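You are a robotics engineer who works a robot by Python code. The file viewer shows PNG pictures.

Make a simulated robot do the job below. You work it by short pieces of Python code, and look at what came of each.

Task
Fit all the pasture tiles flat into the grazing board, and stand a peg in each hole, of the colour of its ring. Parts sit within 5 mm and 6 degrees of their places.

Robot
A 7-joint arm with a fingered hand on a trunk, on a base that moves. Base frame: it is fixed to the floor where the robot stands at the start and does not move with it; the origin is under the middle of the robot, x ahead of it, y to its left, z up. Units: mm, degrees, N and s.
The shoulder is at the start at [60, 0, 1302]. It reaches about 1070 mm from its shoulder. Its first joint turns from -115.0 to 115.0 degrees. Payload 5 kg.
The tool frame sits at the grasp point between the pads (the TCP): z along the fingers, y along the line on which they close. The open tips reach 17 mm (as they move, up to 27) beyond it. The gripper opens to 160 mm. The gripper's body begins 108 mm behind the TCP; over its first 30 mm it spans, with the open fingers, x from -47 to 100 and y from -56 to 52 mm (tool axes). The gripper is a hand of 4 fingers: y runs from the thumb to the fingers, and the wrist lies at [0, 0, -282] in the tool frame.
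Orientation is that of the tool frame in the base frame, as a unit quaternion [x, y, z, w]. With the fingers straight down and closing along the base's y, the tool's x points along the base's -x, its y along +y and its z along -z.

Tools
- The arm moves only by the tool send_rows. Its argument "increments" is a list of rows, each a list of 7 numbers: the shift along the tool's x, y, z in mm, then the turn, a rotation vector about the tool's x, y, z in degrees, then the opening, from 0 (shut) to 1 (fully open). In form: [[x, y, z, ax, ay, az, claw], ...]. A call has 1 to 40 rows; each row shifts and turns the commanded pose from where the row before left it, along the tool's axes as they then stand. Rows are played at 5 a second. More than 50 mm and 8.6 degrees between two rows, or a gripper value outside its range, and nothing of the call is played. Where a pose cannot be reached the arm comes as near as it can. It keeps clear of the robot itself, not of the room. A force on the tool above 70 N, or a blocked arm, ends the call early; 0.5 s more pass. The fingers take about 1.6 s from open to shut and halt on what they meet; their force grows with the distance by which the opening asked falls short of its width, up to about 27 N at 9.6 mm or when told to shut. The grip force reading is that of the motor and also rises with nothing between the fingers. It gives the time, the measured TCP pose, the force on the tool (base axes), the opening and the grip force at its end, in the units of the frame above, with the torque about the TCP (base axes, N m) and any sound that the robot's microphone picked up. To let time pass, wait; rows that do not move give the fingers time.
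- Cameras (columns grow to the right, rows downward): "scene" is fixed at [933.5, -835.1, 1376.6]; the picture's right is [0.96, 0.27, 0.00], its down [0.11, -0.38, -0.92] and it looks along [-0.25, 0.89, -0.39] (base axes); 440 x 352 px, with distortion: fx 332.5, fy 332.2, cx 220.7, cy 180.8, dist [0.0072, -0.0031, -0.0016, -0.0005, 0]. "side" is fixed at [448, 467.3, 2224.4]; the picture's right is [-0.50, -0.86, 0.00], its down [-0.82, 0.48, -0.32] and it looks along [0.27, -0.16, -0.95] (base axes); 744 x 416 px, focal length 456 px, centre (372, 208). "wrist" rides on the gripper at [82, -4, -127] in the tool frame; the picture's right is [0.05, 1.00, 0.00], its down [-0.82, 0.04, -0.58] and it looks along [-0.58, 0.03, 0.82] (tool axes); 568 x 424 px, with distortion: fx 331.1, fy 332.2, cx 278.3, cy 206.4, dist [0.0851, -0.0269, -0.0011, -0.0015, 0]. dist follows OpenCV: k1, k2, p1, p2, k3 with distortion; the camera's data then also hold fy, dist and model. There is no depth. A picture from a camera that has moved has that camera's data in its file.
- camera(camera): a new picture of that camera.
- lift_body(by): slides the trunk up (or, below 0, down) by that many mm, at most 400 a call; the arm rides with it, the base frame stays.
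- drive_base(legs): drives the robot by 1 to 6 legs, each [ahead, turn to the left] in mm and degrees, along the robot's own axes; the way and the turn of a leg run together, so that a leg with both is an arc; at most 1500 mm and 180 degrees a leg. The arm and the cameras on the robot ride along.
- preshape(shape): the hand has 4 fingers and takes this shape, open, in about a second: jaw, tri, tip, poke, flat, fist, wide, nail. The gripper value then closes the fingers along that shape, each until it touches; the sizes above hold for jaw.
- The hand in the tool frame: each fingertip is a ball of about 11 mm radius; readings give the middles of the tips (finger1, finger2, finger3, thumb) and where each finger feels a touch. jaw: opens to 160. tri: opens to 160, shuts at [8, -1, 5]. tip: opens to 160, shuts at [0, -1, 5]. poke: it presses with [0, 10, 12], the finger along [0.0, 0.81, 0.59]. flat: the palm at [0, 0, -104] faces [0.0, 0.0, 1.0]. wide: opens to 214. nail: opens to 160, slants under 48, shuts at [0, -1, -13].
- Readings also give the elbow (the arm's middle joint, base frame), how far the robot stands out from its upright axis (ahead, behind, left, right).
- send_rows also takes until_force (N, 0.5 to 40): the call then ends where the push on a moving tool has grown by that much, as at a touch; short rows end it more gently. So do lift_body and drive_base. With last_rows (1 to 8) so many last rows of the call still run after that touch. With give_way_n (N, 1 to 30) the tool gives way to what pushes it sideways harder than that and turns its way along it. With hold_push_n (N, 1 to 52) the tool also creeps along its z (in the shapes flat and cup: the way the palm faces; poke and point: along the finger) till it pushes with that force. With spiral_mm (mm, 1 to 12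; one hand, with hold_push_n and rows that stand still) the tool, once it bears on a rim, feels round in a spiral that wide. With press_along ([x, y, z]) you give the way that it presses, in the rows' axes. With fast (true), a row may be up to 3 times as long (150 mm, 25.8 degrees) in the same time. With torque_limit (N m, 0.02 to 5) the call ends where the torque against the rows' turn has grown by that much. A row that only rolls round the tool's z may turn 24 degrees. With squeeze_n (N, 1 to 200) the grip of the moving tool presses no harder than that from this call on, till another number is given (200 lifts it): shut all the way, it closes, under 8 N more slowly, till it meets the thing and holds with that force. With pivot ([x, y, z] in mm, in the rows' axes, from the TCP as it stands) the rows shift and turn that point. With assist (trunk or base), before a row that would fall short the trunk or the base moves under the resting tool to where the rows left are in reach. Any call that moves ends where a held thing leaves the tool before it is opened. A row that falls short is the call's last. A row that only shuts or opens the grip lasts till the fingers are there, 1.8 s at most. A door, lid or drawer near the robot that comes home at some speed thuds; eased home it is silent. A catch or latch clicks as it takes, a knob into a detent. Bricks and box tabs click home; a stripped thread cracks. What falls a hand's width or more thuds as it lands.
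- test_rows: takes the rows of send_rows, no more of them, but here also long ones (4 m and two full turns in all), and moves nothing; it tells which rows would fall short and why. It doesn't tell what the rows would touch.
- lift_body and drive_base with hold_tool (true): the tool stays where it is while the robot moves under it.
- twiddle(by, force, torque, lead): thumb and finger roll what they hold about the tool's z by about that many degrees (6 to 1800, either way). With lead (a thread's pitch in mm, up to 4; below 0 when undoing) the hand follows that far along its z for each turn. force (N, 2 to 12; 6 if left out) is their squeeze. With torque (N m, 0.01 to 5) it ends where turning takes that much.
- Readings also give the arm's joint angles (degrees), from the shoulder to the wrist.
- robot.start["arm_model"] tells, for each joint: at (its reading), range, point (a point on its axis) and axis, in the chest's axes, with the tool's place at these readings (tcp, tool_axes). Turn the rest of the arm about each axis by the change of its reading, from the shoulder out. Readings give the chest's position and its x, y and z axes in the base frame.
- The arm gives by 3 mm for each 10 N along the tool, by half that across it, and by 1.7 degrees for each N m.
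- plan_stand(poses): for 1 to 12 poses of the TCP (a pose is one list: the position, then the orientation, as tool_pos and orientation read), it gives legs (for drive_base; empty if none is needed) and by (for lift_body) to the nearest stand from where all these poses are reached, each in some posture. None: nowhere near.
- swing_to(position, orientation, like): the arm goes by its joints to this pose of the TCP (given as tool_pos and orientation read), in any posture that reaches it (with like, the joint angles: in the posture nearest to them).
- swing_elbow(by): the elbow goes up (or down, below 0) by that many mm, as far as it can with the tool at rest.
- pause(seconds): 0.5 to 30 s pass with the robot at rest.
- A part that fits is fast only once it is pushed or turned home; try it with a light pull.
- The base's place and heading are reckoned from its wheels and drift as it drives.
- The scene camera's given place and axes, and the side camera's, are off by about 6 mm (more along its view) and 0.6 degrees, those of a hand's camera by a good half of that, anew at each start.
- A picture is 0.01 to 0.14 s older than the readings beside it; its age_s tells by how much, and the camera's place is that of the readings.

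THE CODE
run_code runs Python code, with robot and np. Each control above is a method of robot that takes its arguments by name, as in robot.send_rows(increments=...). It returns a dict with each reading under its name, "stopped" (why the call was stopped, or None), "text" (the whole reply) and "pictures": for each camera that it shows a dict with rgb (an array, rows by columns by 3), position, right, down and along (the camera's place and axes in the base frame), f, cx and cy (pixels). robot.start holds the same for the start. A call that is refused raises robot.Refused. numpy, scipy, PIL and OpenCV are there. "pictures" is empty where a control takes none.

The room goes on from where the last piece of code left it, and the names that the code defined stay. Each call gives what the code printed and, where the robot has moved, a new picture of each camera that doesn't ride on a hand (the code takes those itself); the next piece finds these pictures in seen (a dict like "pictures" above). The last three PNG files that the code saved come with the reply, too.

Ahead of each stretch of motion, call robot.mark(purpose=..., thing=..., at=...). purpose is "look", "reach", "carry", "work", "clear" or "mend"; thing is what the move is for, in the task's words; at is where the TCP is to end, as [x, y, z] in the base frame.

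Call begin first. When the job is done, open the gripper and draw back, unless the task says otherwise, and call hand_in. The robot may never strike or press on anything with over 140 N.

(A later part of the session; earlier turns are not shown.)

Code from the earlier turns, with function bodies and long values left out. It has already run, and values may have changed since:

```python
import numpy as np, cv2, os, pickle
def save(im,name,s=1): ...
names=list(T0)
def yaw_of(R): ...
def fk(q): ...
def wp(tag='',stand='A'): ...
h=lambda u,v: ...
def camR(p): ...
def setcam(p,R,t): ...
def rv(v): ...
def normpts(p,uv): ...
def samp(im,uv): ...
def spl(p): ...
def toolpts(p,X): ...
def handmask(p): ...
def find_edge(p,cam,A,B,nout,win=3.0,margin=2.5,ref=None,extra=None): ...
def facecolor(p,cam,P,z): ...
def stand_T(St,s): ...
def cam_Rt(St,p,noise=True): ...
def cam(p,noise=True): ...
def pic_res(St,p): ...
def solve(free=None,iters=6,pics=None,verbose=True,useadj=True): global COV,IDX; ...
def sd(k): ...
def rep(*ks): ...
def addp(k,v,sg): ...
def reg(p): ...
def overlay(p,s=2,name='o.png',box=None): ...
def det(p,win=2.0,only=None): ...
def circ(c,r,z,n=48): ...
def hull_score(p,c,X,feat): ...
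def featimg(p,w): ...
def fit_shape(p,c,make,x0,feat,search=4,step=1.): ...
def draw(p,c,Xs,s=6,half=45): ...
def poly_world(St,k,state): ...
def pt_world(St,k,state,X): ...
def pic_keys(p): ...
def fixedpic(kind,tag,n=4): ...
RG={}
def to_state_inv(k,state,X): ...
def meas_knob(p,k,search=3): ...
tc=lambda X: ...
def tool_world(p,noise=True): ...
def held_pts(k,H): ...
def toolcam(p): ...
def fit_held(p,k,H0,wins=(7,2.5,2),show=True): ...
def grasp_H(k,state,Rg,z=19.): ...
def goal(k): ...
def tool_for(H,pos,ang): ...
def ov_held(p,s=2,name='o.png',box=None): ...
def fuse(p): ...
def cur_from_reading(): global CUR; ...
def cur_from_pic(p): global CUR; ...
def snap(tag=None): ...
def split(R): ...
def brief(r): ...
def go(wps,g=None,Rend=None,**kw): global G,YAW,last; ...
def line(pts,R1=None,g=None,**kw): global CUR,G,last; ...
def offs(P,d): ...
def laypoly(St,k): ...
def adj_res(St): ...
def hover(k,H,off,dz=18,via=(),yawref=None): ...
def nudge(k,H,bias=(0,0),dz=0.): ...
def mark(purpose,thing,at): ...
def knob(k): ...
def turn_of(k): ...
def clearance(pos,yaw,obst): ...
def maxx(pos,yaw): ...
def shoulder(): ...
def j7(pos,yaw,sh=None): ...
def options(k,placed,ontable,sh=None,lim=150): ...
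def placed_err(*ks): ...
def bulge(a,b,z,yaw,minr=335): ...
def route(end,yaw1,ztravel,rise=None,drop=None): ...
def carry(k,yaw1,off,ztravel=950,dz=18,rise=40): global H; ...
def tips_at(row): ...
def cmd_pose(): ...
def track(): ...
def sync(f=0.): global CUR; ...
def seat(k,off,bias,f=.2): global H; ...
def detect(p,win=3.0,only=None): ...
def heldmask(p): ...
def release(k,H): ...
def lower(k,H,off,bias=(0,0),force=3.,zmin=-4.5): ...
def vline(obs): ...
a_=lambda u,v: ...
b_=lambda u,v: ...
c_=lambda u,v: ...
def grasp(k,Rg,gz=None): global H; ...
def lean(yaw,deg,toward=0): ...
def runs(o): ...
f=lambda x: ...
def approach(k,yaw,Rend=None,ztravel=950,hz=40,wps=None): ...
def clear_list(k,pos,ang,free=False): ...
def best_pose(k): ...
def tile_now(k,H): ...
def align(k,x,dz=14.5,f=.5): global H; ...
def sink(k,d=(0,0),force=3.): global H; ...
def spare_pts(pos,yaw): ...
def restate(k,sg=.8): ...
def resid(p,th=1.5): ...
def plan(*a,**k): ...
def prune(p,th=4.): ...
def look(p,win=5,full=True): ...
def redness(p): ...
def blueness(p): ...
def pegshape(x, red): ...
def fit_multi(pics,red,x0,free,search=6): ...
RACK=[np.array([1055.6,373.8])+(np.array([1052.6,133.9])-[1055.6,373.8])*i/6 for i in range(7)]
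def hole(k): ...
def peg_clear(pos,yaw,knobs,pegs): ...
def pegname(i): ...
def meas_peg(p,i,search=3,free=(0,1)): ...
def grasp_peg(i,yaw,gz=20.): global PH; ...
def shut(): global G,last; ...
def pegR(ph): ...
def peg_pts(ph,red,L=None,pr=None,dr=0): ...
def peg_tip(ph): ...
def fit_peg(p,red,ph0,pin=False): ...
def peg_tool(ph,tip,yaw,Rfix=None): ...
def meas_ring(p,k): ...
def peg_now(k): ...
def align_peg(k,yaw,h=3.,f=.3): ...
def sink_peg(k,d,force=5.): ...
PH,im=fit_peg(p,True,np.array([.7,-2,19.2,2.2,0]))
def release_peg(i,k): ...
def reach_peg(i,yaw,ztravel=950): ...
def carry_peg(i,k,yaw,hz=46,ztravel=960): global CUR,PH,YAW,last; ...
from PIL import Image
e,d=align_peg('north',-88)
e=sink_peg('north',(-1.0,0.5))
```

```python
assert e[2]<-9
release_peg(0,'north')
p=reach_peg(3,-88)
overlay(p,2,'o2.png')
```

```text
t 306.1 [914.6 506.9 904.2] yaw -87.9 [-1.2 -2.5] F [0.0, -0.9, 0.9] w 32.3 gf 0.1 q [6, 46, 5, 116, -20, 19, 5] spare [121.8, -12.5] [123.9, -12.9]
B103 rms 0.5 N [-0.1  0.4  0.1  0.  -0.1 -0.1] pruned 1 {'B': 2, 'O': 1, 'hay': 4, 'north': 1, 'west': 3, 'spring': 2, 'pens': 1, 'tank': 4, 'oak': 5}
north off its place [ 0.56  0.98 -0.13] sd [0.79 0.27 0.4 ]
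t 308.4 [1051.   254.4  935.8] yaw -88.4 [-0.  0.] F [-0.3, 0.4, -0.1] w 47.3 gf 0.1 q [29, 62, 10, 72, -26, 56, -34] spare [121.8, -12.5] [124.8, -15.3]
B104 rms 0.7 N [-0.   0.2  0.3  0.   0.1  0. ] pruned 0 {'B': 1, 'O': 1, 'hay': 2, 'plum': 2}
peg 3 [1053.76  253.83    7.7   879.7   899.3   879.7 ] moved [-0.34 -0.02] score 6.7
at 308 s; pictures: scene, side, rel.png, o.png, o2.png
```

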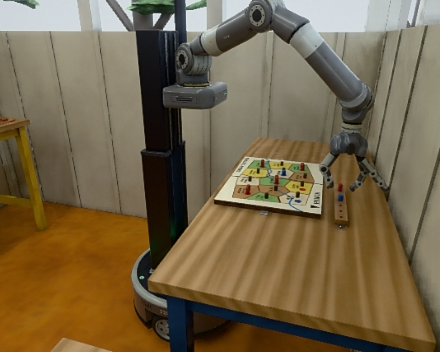

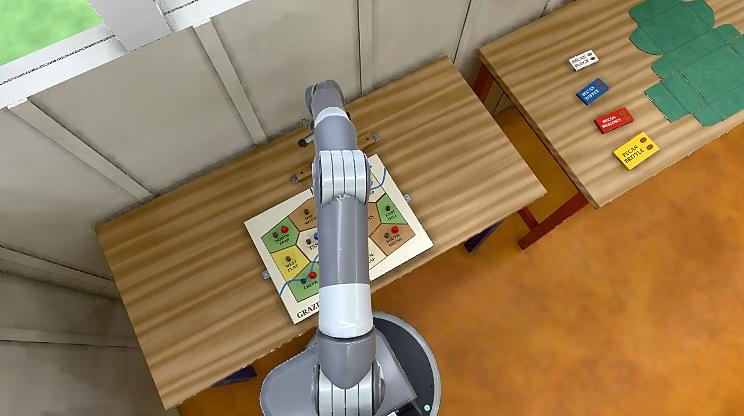

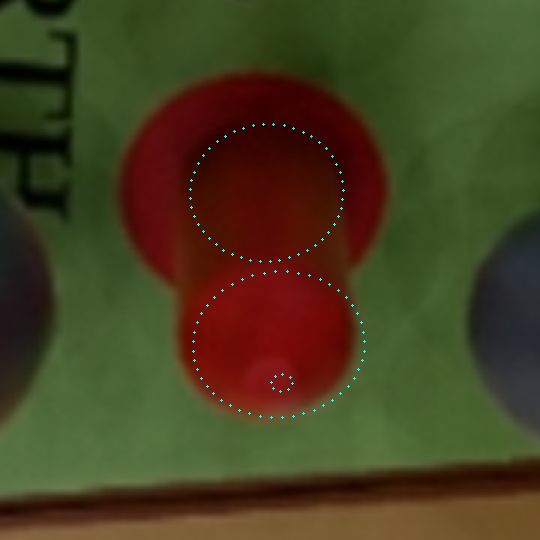

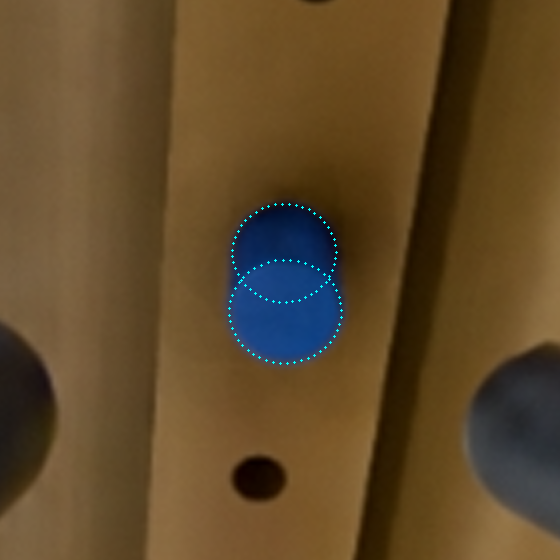

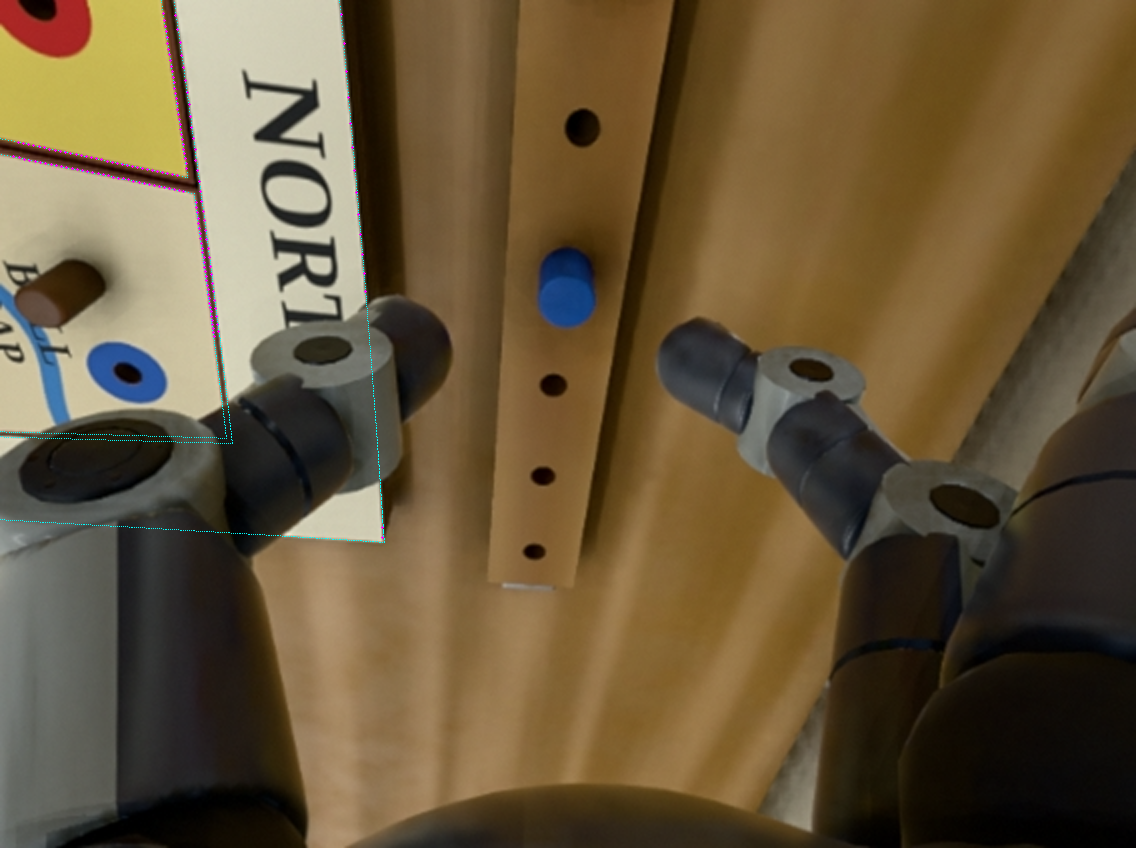

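```python
grasp_peg(3,-88)
p=carry_peg(3,'plum',-88)
print(PH)
```

```text
cmd [1053.6  253.9  936.2] actual-cmd [-2.55  0.28 -0.71] [ 0.21  0.04 -0.26]
t 310.1 [1055.2  253.6  898.7] yaw -87.7 [-0.2  0. ] F [-0.9, 0.2, 0.2] w 28.8 gf 0.1 q [29, 66, 9, 69, -26, 54, -34] spare [122.3, -12.1] [121.6, -13.4]
B105 rms 0.4 N [-0.1  0.3  0.4 -0.   0.1 -0.1] pruned 0 {'B': 1, 'O': 1, 'hay': 2, 'plum': 2}
peg 3 [1053.83  254.      7.7   879.7   899.3   879.7 ] moved [0.07 0.17] score 5.5
peg in tool [ 1.1 -1.9  4.7]
t 310.9 [1054.9  253.3  899.2] yaw -88.1 [0.1 0.1] F [0.0, 0.1, -1.4] w 28.9 gf 0.1 q [29, 66, 9, 69, -26, 54, -34] spare [124.4, -15.5] [124.4, -15.3]
t 312.4 [1054.9  253.9  899.4] yaw -88.0 [0. 0.] F [0.4, -1.0, -0.5] w 12.6 gf 12.1 q [29, 66, 9, 69, -26, 54, -34] spare [113.2, -6.3] [114.4, -6.1] mean force: [-0.14, -0.04, 0.21] touch: [-, [-0.7, 7.0, 6.1], -, [0.5, -9.2, 3.7]]
t 314.6 [915.9 206.  945.3] yaw -88.1 [ 0.3 -1.9] F [-0.2, 0.2, 0.2] w 12.2 gf 11.9 q [43, 49, 12, 97, -24, 39, -37] spare [97.5, 3.6] [95.1, 5.1] touch: [-, [-0.9, 7.2, 5.6], -, [0.5, -8.3, 4.1]]
peg held [-0.03 -1.32 19.73  1.98  0.49 -0.29] tip [ 0.05 -1.66 29.72] score 4.6
B106 rms 0.4 N [ 0.2 -0.2  0.2  0.  -0.   0. ] pruned 0 {'B': 2, 'O': 2, 'winter': 1, 'east': 4, 'plum': 4, 'pens': 3}
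plum ring [0.35 0.14] 7.1 hole [0.42 0.17] 7.3
[-0.03135119 -1.3186007  19.72991019  1.98094069  0.49065537]
at 315 s; pictures: scene, side, k2.png
```

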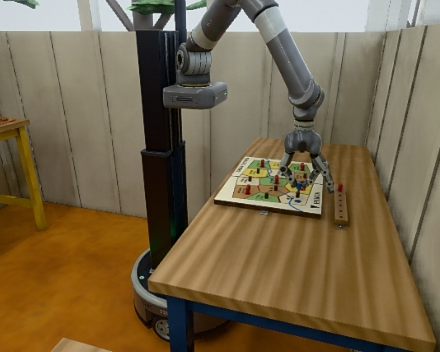

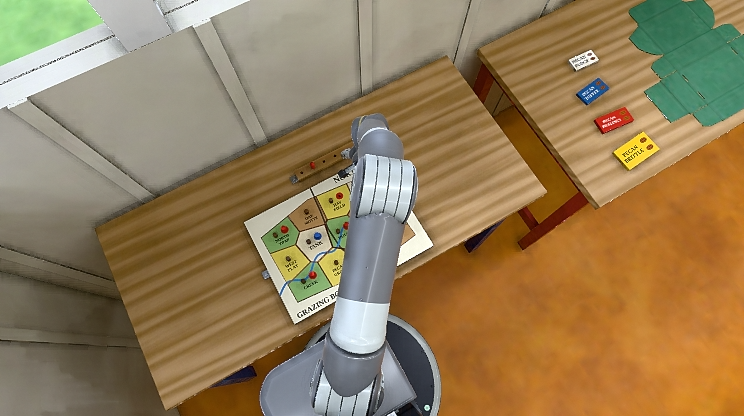

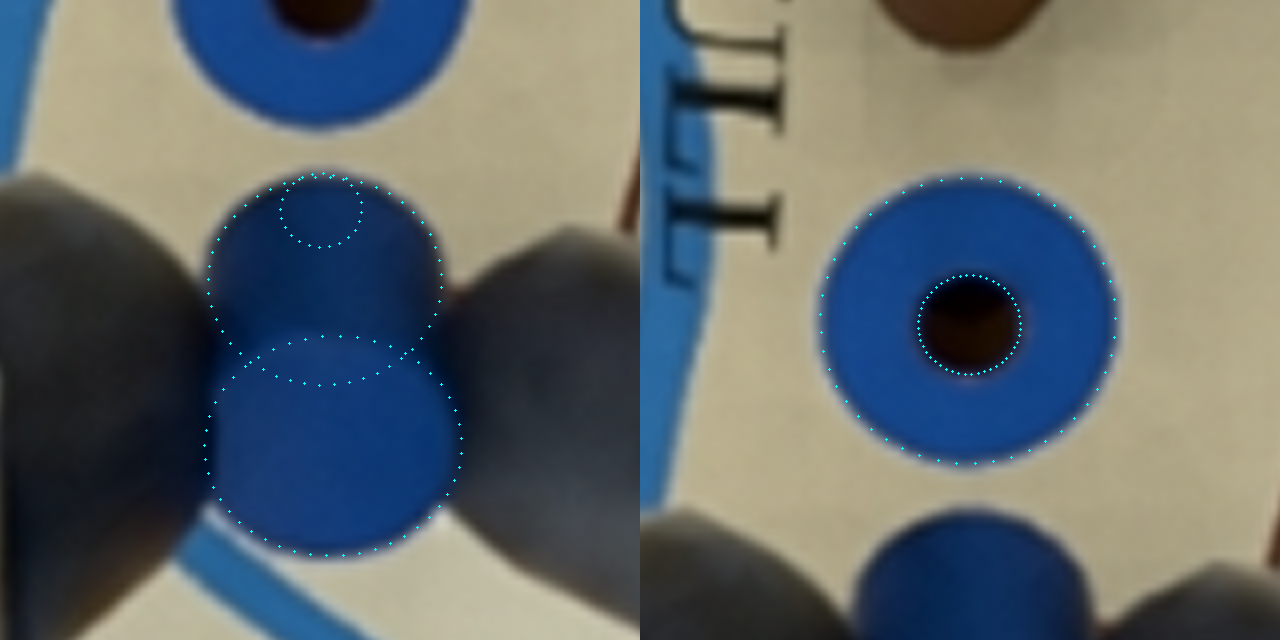

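```python
e,d=align_peg('plum',-88); print(e,d)
```

```text
cmd [917.  206.6 945.6] actual-cmd [-0.36 -1.53  0.  ] [-0.01  0.18  0.19]
t 316.0 [917.3 205.4 912.4] yaw -88.1 [-0.2 -1.9] F [0.7, 1.5, -0.6] w 12.2 gf 11.9 q [42, 53, 10, 96, -24, 36, -35] spare [97.5, 3.6] [95.1, 5.1] touch: [-, [-0.8, 6.8, 5.5], -, [1.1, -8.9, 4.4]]
B107 rms 0.3 N [-0.1 -0.2  0.5 -0.  -0.1  0. ] pruned 0 {'B': 2, 'O': 2, 'hay': 1, 'east': 3, 'plum': 4, 'pens': 2}
pin tip off hole [-0.66 -0.71  3.51] shoulder above tile 13.51 lean [-0.   0.2]
cmd [917.3 206.4 912.4] actual-cmd [-0.59 -1.12  0.51] [0.15 0.1  0.1 ]
[-0.65624868 -0.71276284  3.50662387] [-0.58504712 -1.11595834  0.50827606]
at 316 s; pictures: scene, side, k.png
```

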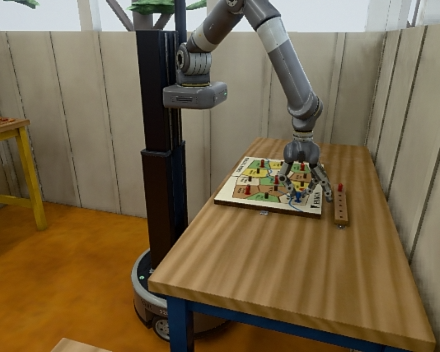

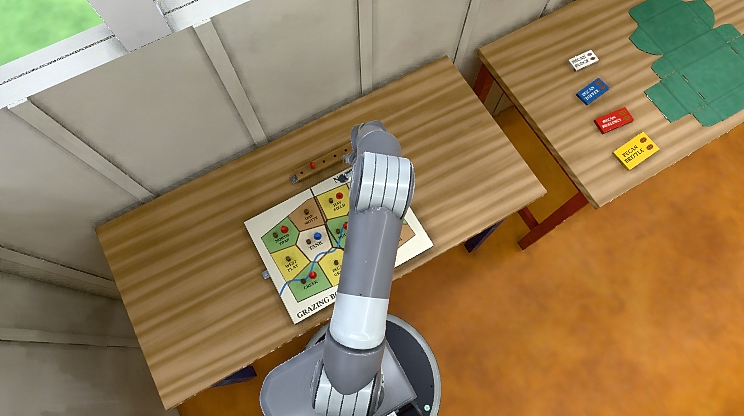

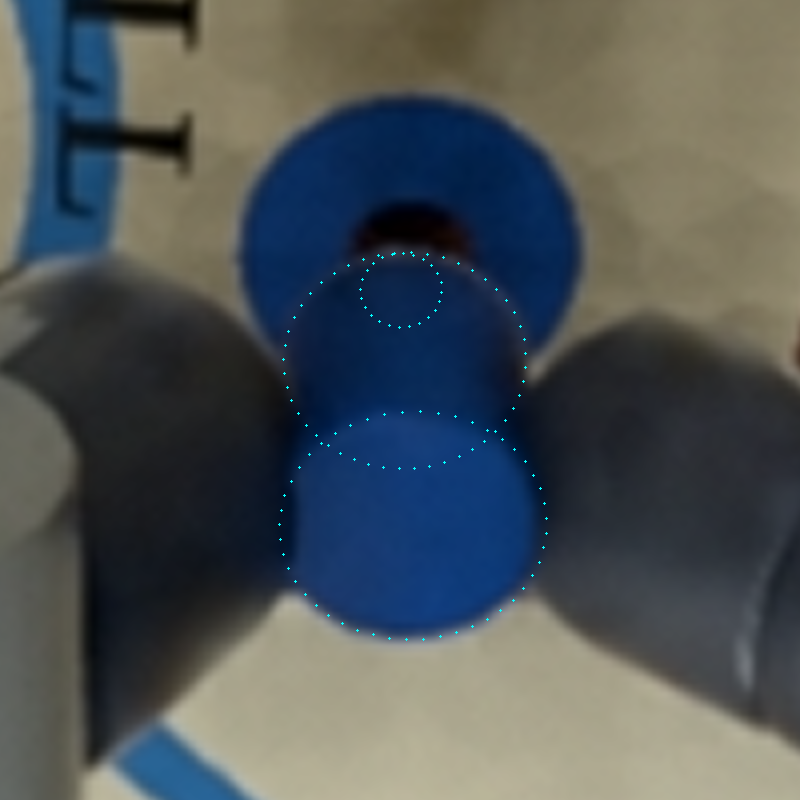

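```python
e=sink_peg('plum',(0.7,1.1)); print(e)
```

```text
t 319.3 [918.5 206.6 898.8] yaw -88.1 [-0.2 -1.9] F [0.2, -1.1, 0.8] w 12.3 gf 11.8 q [41, 54, 10, 95, -24, 34, -34] spare [97.5, 3.6] [95.1, 5.1] touch: [-, [-0.7, 6.7, 5.8], -, [1.1, -9.1, 4.1]] stopped in row 14: the force on the tool changed by as much as was asked; the commanded pose now lies on the row's line, as far along as the tool got
B108 rms 0.8 N [-0.3  0.1 -0.1 -0.  -0.   0. ] pruned 3 {'B': 2, 'O': 2, 'hay': 2, 'east': 3, 'plum': 2, 'pens': 2}
pin tip off hole [  0.66   0.84 -10.66] shoulder above tile -0.66 lean [-0.1  0.1]
[  0.65543471   0.83543242 -10.66337338]
at 319 s; pictures: scene, side, k.png
```

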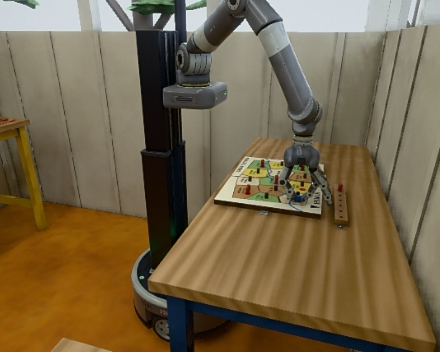

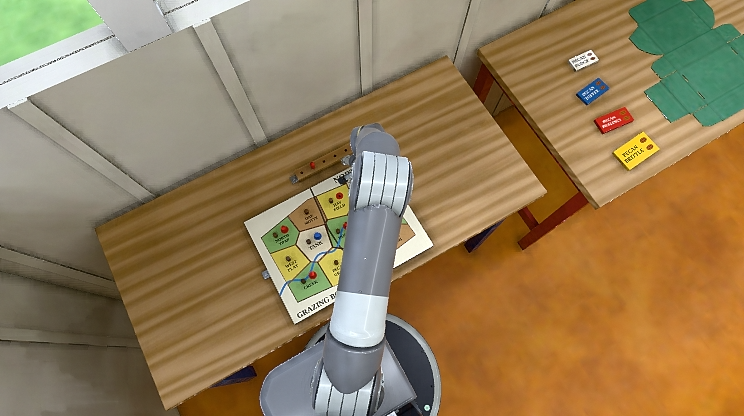

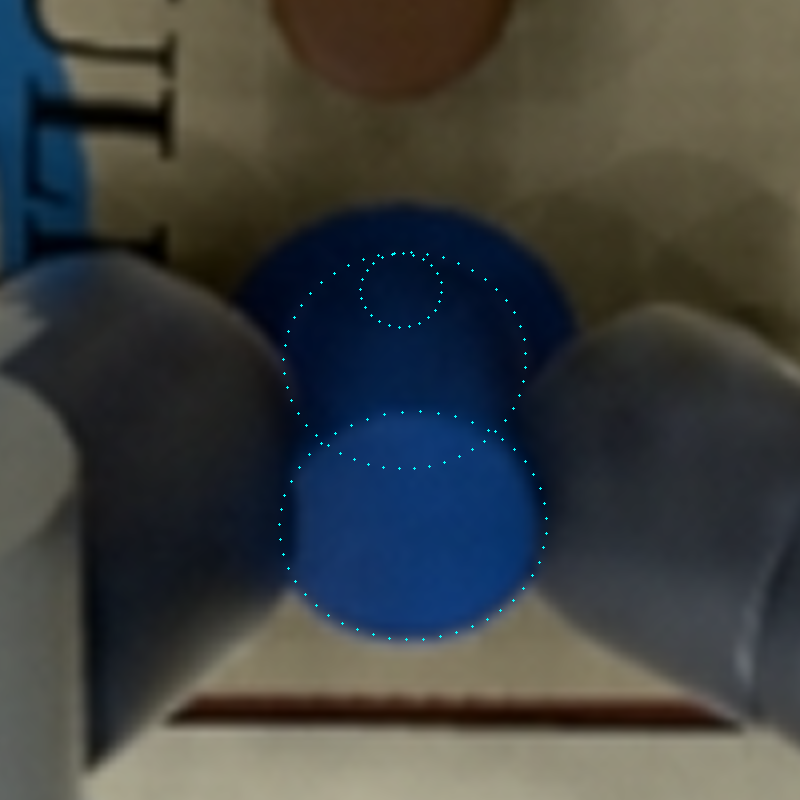

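```python
assert e[2]<-9
release_peg(3,'plum')
p=reach_peg(1,-88)
overlay(p,2,'o2.png')
```

```text
t 321.0 [915.8 208.3 902.7] yaw -88.1 [-0.2 -1.9] F [0.0, 0.8, -0.1] w 35.4 gf 0.0 q [41, 54, 10, 96, -24, 35, -34] spare [124.3, -13.9] [124.2, -13.6]
B109 rms 0.4 N [ 0.5 -0.7  0.3 -0.1 -0.   0.1] pruned 0 {'B': 2, 'O': 2, 'hay': 2, 'east': 2, 'plum': 4, 'pens': 2}
plum off its place [0.77 1.03 0.06] sd [0.21 0.24 0.16]
t 322.9 [1055.3  333.   936.4] yaw -87.9 [-0.4 -0.1] F [0.1, 0.2, 0.4] w 47.8 gf 0.1 q [23, 58, 9, 79, -25, 51, -26] spare [124.3, -13.9] [124.6, -15.6]
B110 rms 0.3 N [-0.   0.5 -0.1  0.   0.  -0. ] pruned 0 {'B': 1, 'O': 2, 'hay': 3, 'plum': 2, 'oak': 2}
peg 1 [1055.08  333.98    6.6   879.7   903.7   908.7 ] moved [-0.02  0.16] score 4.9
at 323 s; pictures: scene, side, rel.png, o.png, o2.png
```

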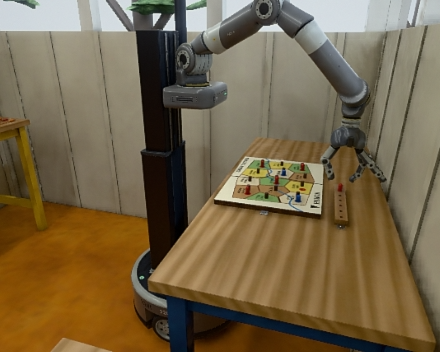

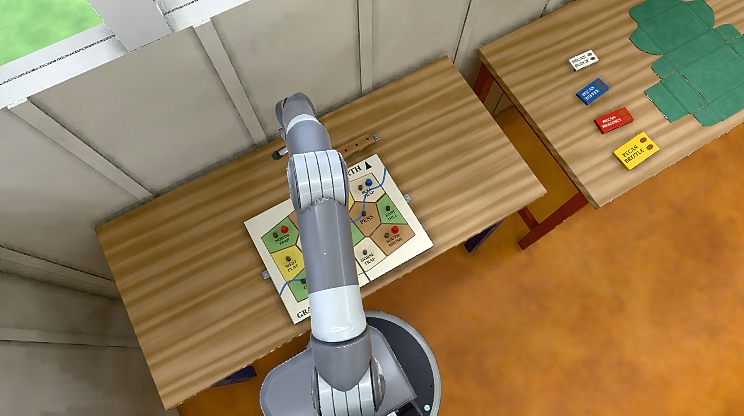

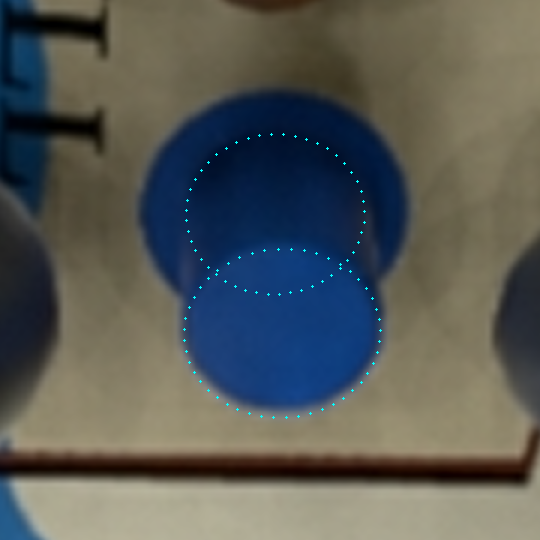

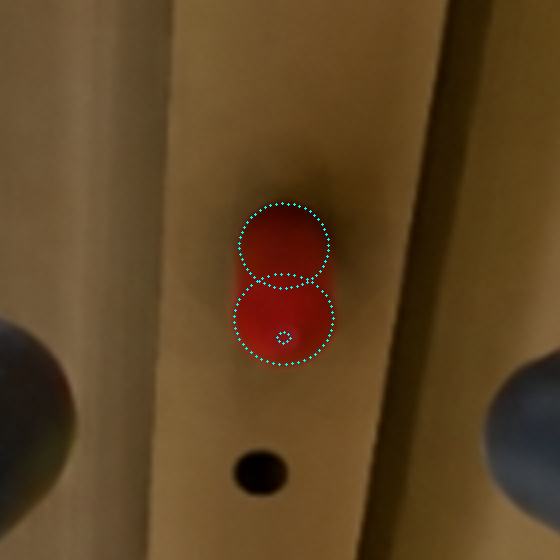

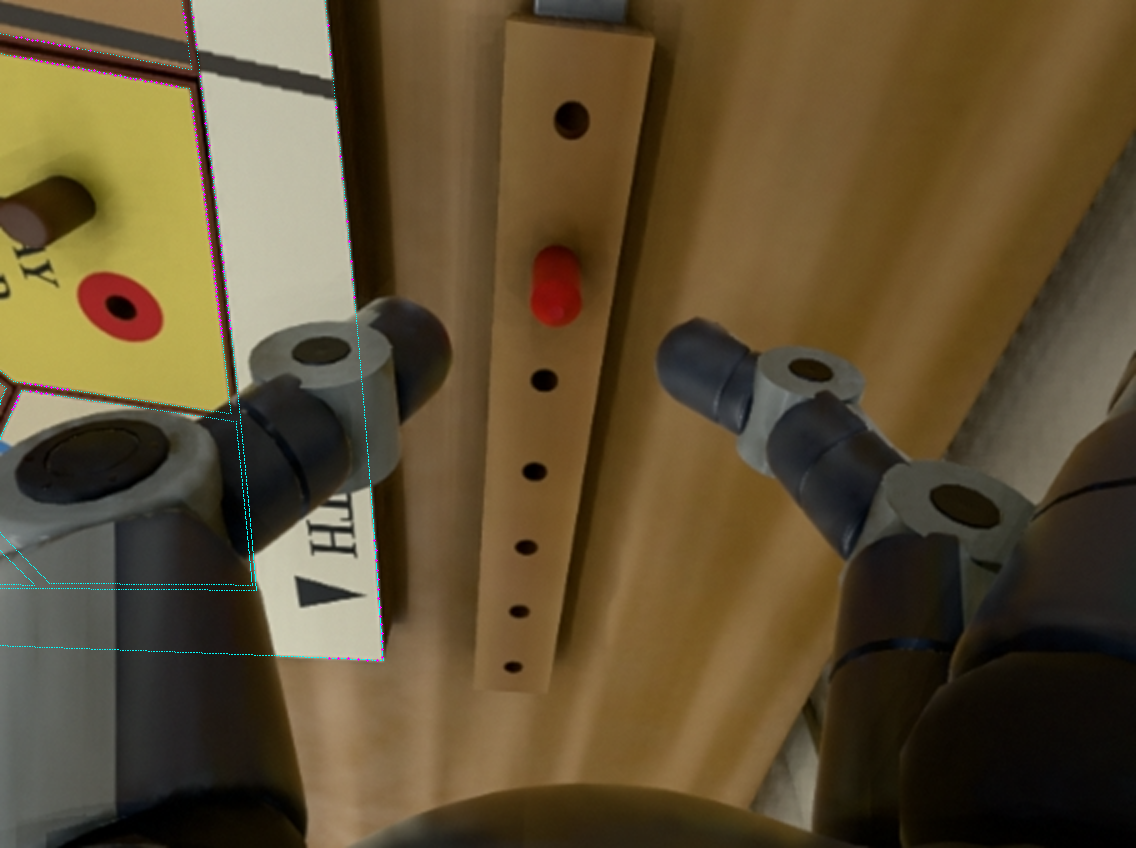

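```python
grasp_peg(1,-88)
p=carry_peg(1,'hay',-88)
print(PH)
```

```text
cmd [1056.4  334.   935.9] actual-cmd [-1.16 -0.62 -0.08] [-0.24 -0.04 -0.03]
t 324.5 [1055.5  334.8  899.6] yaw -88.1 [0.2 0. ] F [0.2, -0.4, 0.0] w 29.5 gf 0.1 q [22, 62, 9, 77, -24, 49, -25] spare [117.3, -8.7] [123.9, -14.6]
B111 rms 0.3 N [ 0.3 -0.1 -0.2  0.  -0.   0. ] pruned 0 {'B': 1, 'O': 1, 'hay': 2, 'oak': 1}
peg 1 [1054.96  334.21    6.6   879.7   903.7   908.7 ] moved [-0.12  0.23] score 4.2
peg in tool [-0.1 -1.3  5. ]
t 326.2 [1056.2  334.3  899.8] yaw -88.1 [ 0.2 -0.1] F [-0.2, -0.8, 0.0] w 9.7 gf 11.8 q [23, 62, 9, 77, -24, 49, -25] spare [110.4, -2.8] [111.3, -4.3] mean force: [-0.13, 0.1, 0.39] touch: [-, [-1.2, 5.7, 6.2], -, [0.1, -8.5, 3.8]]
t 328.3 [926.3 305.8 945.4] yaw -87.9 [-0.1 -1.9] F [0.6, 0.2, 0.3] w 9.8 gf 12.5 q [32, 45, 10, 106, -21, 33, -26] spare [94.8, 4.7] [94.5, 4.0] touch: [-, [-0.5, 5.2, 5.8], -, [0.1, -8.0, 3.6]]
peg held [-0.35 -1.37 19.91  2.34  1.31  0.  ] tip [-0.12 -1.78 29.9 ] score 5.5
B112 rms 0.4 N [-0.5  0.6 -0.4  0.  -0.1  0. ] pruned 0 {'B': 2, 'O': 2, 'hay': 4, 'winter': 1, 'spring': 2, 'plum': 2, 'pens': 3}
hay ring [0.05 0.18] 9.0 hole [0.06 0.25] 7.3
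[-0.35020596 -1.3747246  19.90849382  2.33900116  1.30738028]
at 328 s; pictures: scene, side, k2.png
```

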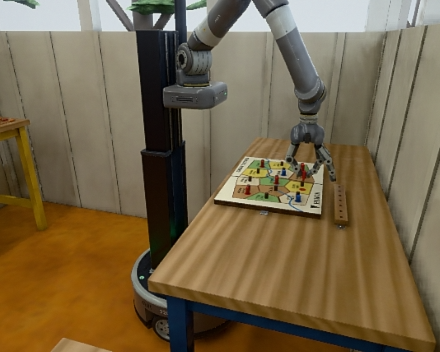

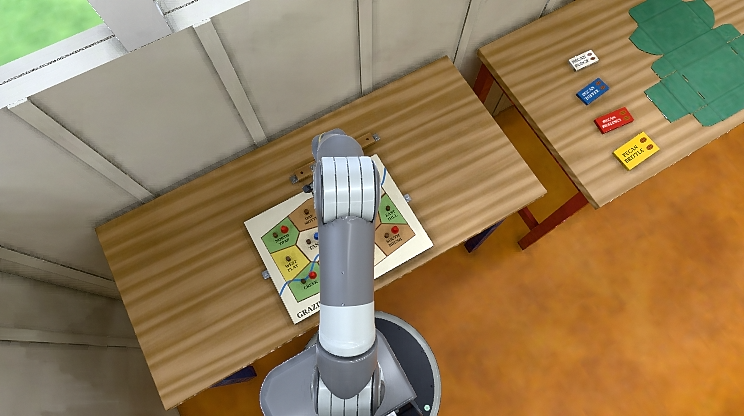

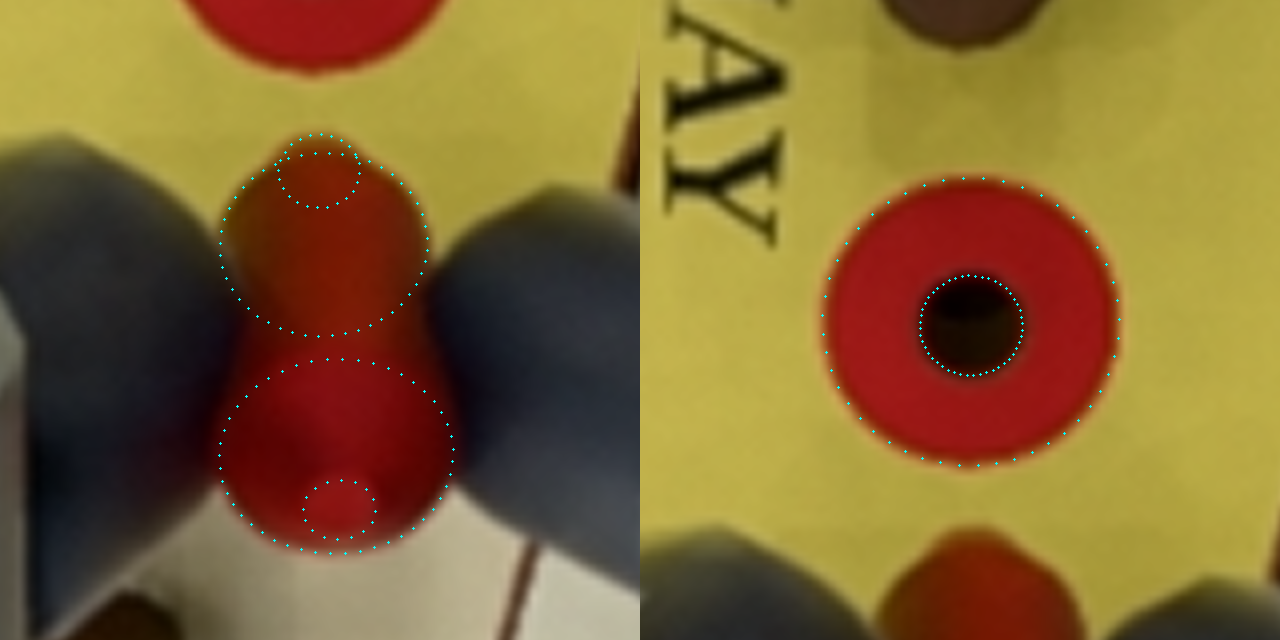

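```python
e,d=align_peg('hay',-88); print(e,d)
```

```text
cmd [927.4 307.5 945.9] actual-cmd [-1.2  -1.3  -0.42] [ 0.   -0.15 -0.05]
t 329.8 [927.4 309.1 914. ] yaw -87.9 [-1.3 -2.4] F [-0.5, 0.0, -0.3] w 9.8 gf 11.9 q [30, 49, 7, 105, -21, 28, -22] spare [94.8, 4.7] [94.5, 4.0] touch: [-, [-1.4, 5.6, 6.3], -, [0.4, -8.5, 3.3]]
B113 rms 0.4 N [-0.1 -0.6 -0.6  0.1 -0.  -0. ] pruned 0 {'B': 2, 'O': 2, 'hay': 4, 'winter': 1, 'spring': 2, 'plum': 3, 'pens': 2}
pin tip off hole [ 0.6  -1.31  3.59] shoulder above tile 13.59 lean [-0. -0.]
cmd [926.6 309.3 912.6] actual-cmd [ 0.48 -1.78  0.53] [-0.03 -0.01  0.03]
[ 0.59507521 -1.31458948  3.58666054] [ 0.48422754 -1.77741338  0.53286995]
at 330 s; pictures: scene, side, k.png
```

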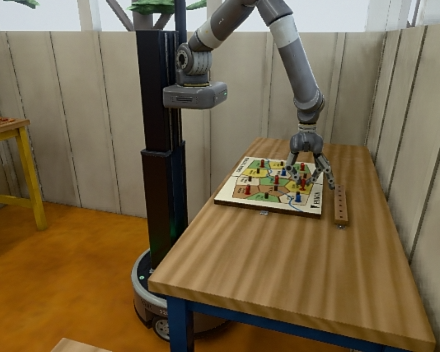

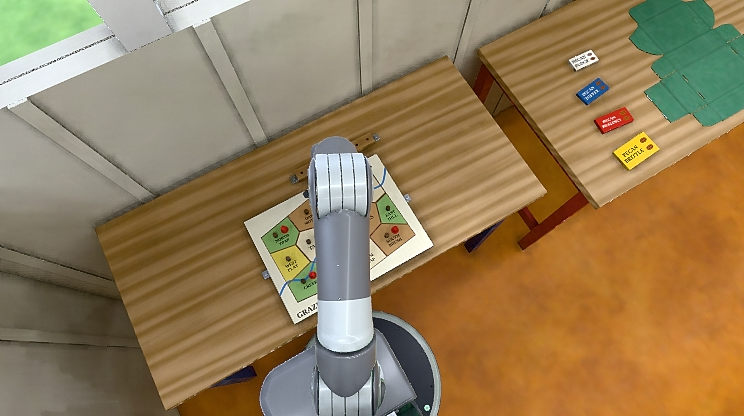

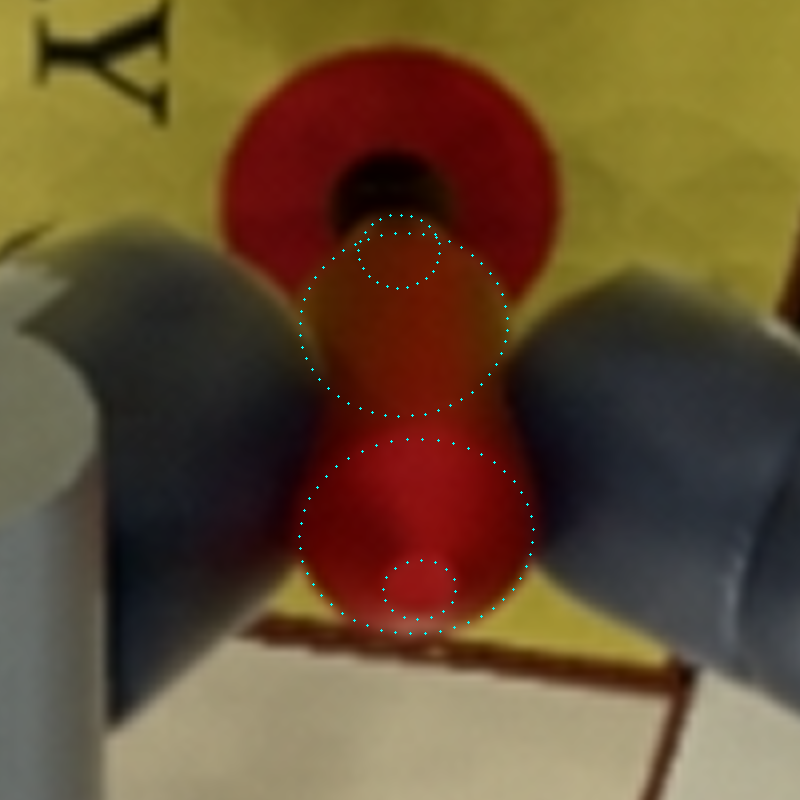

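```python
e=sink_peg('hay',(-0.3,1.2)); print(e)
```

```text
t 333.0 [927.2 310.4 898.8] yaw -87.9 [-1.3 -2.4] F [0.9, -0.1, 1.1] w 9.9 gf 11.9 q [29, 50, 7, 105, -21, 26, -22] spare [94.8, 4.7] [94.5, 4.0] touch: [-, [-1.1, 6.4, 5.9], -, [-0.1, -8.1, 4.5]] stopped in row 13: the force on the tool changed by as much as was asked; the commanded pose now lies on the row's line, as far along as the tool got
B114 rms 0.7 N [-0.4  0.4  0.4  0.  -0.  -0. ] pruned 2 {'B': 2, 'O': 2, 'hay': 2, 'spring': 2, 'plum': 3, 'pens': 2, 'oak': 1}
pin tip off hole [  0.66   1.06 -10.52] shoulder above tile -0.52 lean [-0.  -0.1]
[  0.65788531   1.06415296 -10.51690255]
at 333 s; pictures: scene, side, k.png
```

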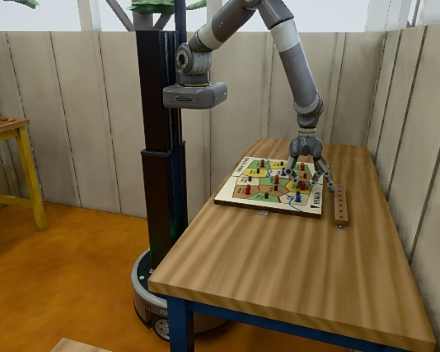

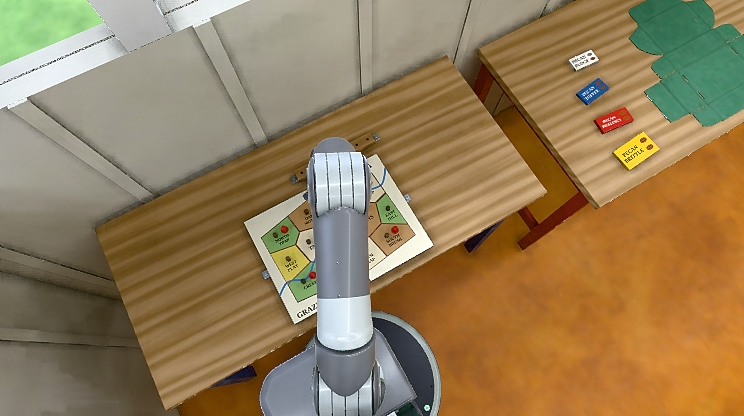

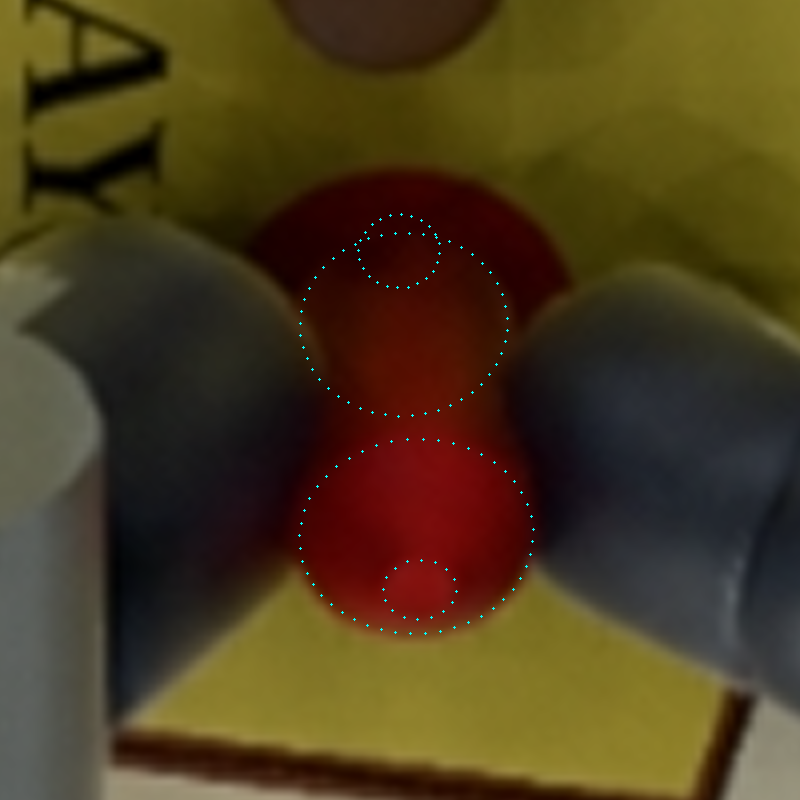

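```python
assert e[2]<-9
release_peg(1,'hay')
x,y,z=CUR[0]
mark('clear','red peg and grazing board',[820,720,1070])
go([(x,y,z+45,-88),(x-8,y+35,z+100,-88),(820,720,1070,-88)],g=1.0,gspan=(0.3,0.95))
p=snap(); look(p,4); save(p['rgb'],'w.png',2)
```

```text
t 334.7 [926.3 308.7 903.4] yaw -87.9 [-1.3 -2.4] F [-0.4, 0.6, -0.9] w 32.2 gf 0.1 q [29, 50, 7, 105, -21, 27, -22] spare [119.9, -11.6] [122.6, -12.3]
B115 rms 0.3 N [-0.2  0.5  0.5  0.  -0.1 -0.1] pruned 0 {'B': 2, 'O': 2, 'hay': 4, 'spring': 2, 'plum': 3, 'pens': 2, 'oak': 1}
hay off its place [-0.51  1.09  0.39] sd [0.24 0.25 0.18]
t 337.8 [ 820.1  719.6 1071.2] yaw -88.3 [-0.2 -0.2] F [0.0, 0.3, 0.5] w 159.4 gf 0.1 q [-13, 21, 15, 125, -20, 41, 22] spare [125.5, -14.7] [124.3, -14.9]
B116 rms 1.3 N [ 0.4 -0.2  0.3 -0.2 -0.1  0.1] pruned 2 {'B': 6, 'O': 3, 'hay': 5, 'winter': 1, 'pecan': 4, 'horse': 6, 'north': 5, 'west': 4, 'spring': 5, 'creek': 1, 'east': 2, 'plum': 5, 'pens': 5, 'tank': 6, 'oak': 6}
at 338 s; pictures: scene, side, rel.png, w.png
```

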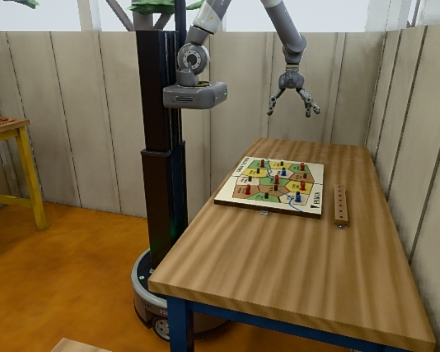

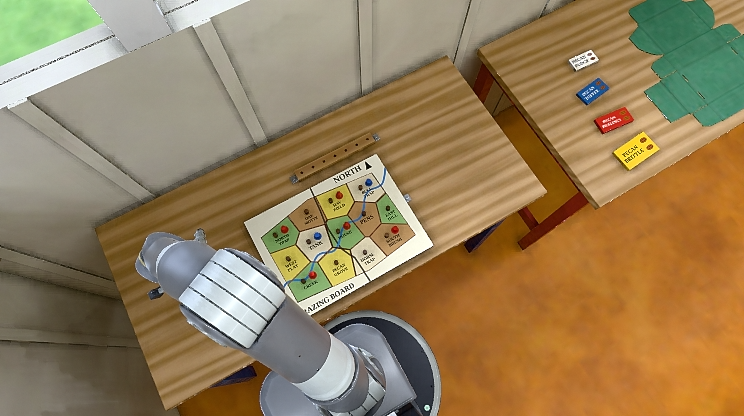

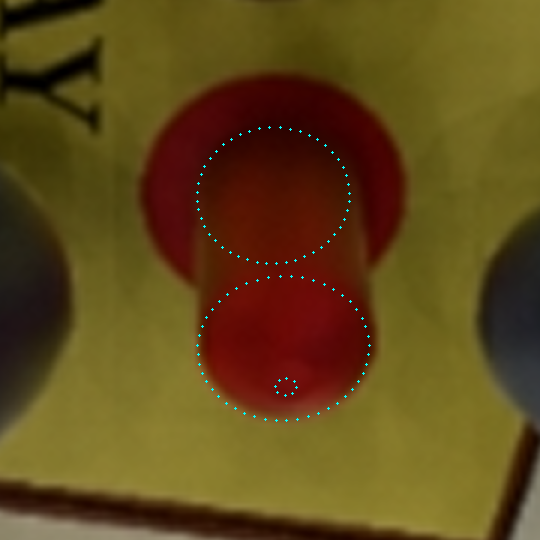

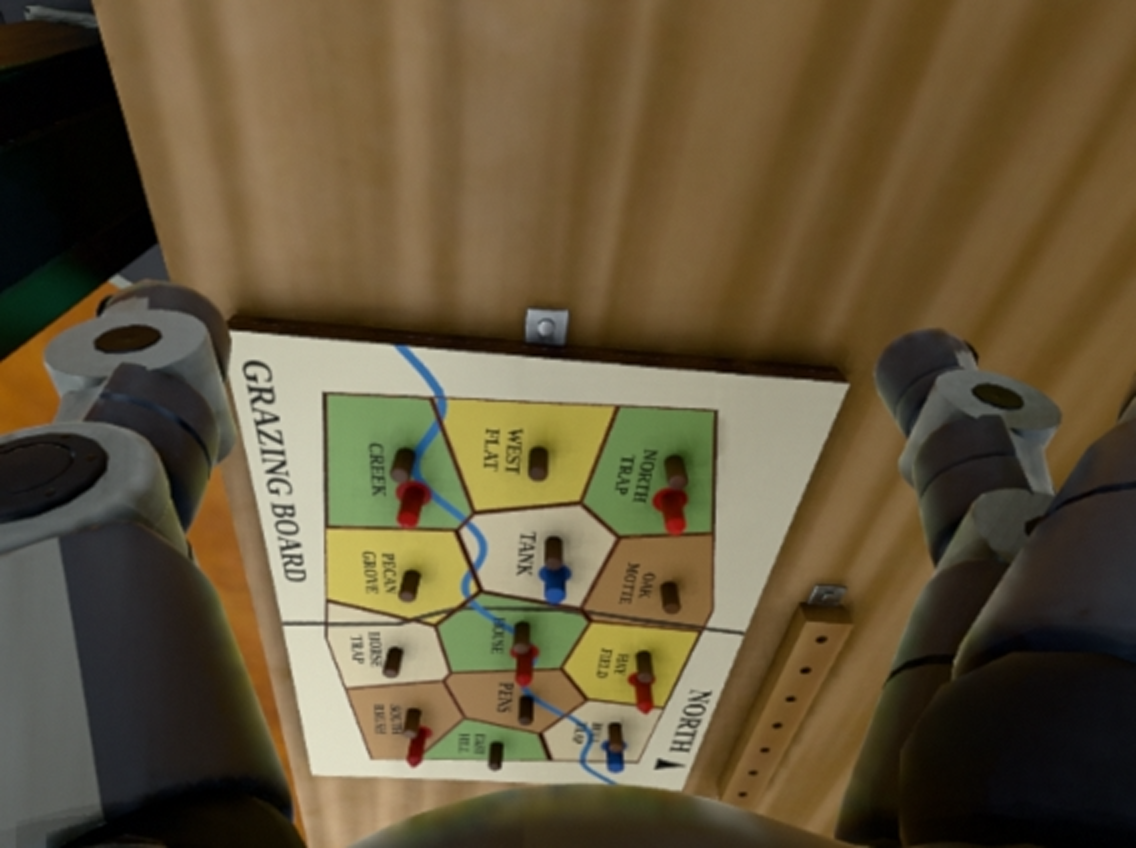

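```python
placed_err(*names)
from PIL import ImageDraw
def crop_overlay(q,box,s,name):
    im=Image.fromarray(q['rgb']).crop(box).resize(((box[2]-box[0])*s,(box[3]-box[1])*s),Image.LANCZOS); im.save(name); return im
crop_overlay(p,(140,180,400,400),5,'w.png')
ps=fixedpic('side','fin'); crop_overlay(ps,(235,125,445,330),5,'s.png')
pc=fixedpic('scene','fin2'); crop_overlay(pc,(205,145,360,235),8,'c.png')
print({k:np.round(hole(k),1) for k in RG})
```

```text
hay off its place [-0.52  1.06  0.38] sd [0.24 0.25 0.18]
winter off its place [-0.04 -0.82  0.02] sd [0.2  0.21 0.14]
pecan off its place [-0.81  0.15  0.11] sd [0.18 0.18 0.1 ]
horse off its place [-0.1  -0.91  0.03] sd [0.19 0.21 0.08]
north off its place [-0.7   0.7  -0.01] sd [0.24 0.24 0.22]
west off its place [0.24 0.78 0.04] sd [0.25 0.23 0.13]
spring off its place [-0.66 -1.13  0.09] sd [0.22 0.26 0.13]
creek off its place [ 0.87  0.02 -0.06] sd [0.19 0.21 0.1 ]
east off its place [-1.01 -0.38  0.21] sd [0.19 0.23 0.12]
plum off its place [0.73 0.99 0.05] sd [0.2  0.24 0.13]
pens off its place [-0.26 -0.71 -0.07] sd [0.21 0.21 0.09]
tank off its place [ 0.16 -0.05  0.19] sd [0.22 0.25 0.12]
oak off its place [0.31 0.77 0.06] sd [0.24 0.23 0.09]
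{'hay': array([926.3, 308.7, 879.7]), 'winter': array([742.7, 215.6, 879.7]), 'north': array([913.8, 506.6, 879.7]), 'spring': array([828.4, 336.7, 879.7]), 'creek': array([746.8, 498.2, 879.7]), 'plum': array([917. , 206.8, 879.7]), 'tank': array([844.6, 429.1, 879.7])}
at 338 s; pictures: w.png, s.png, c.png
```

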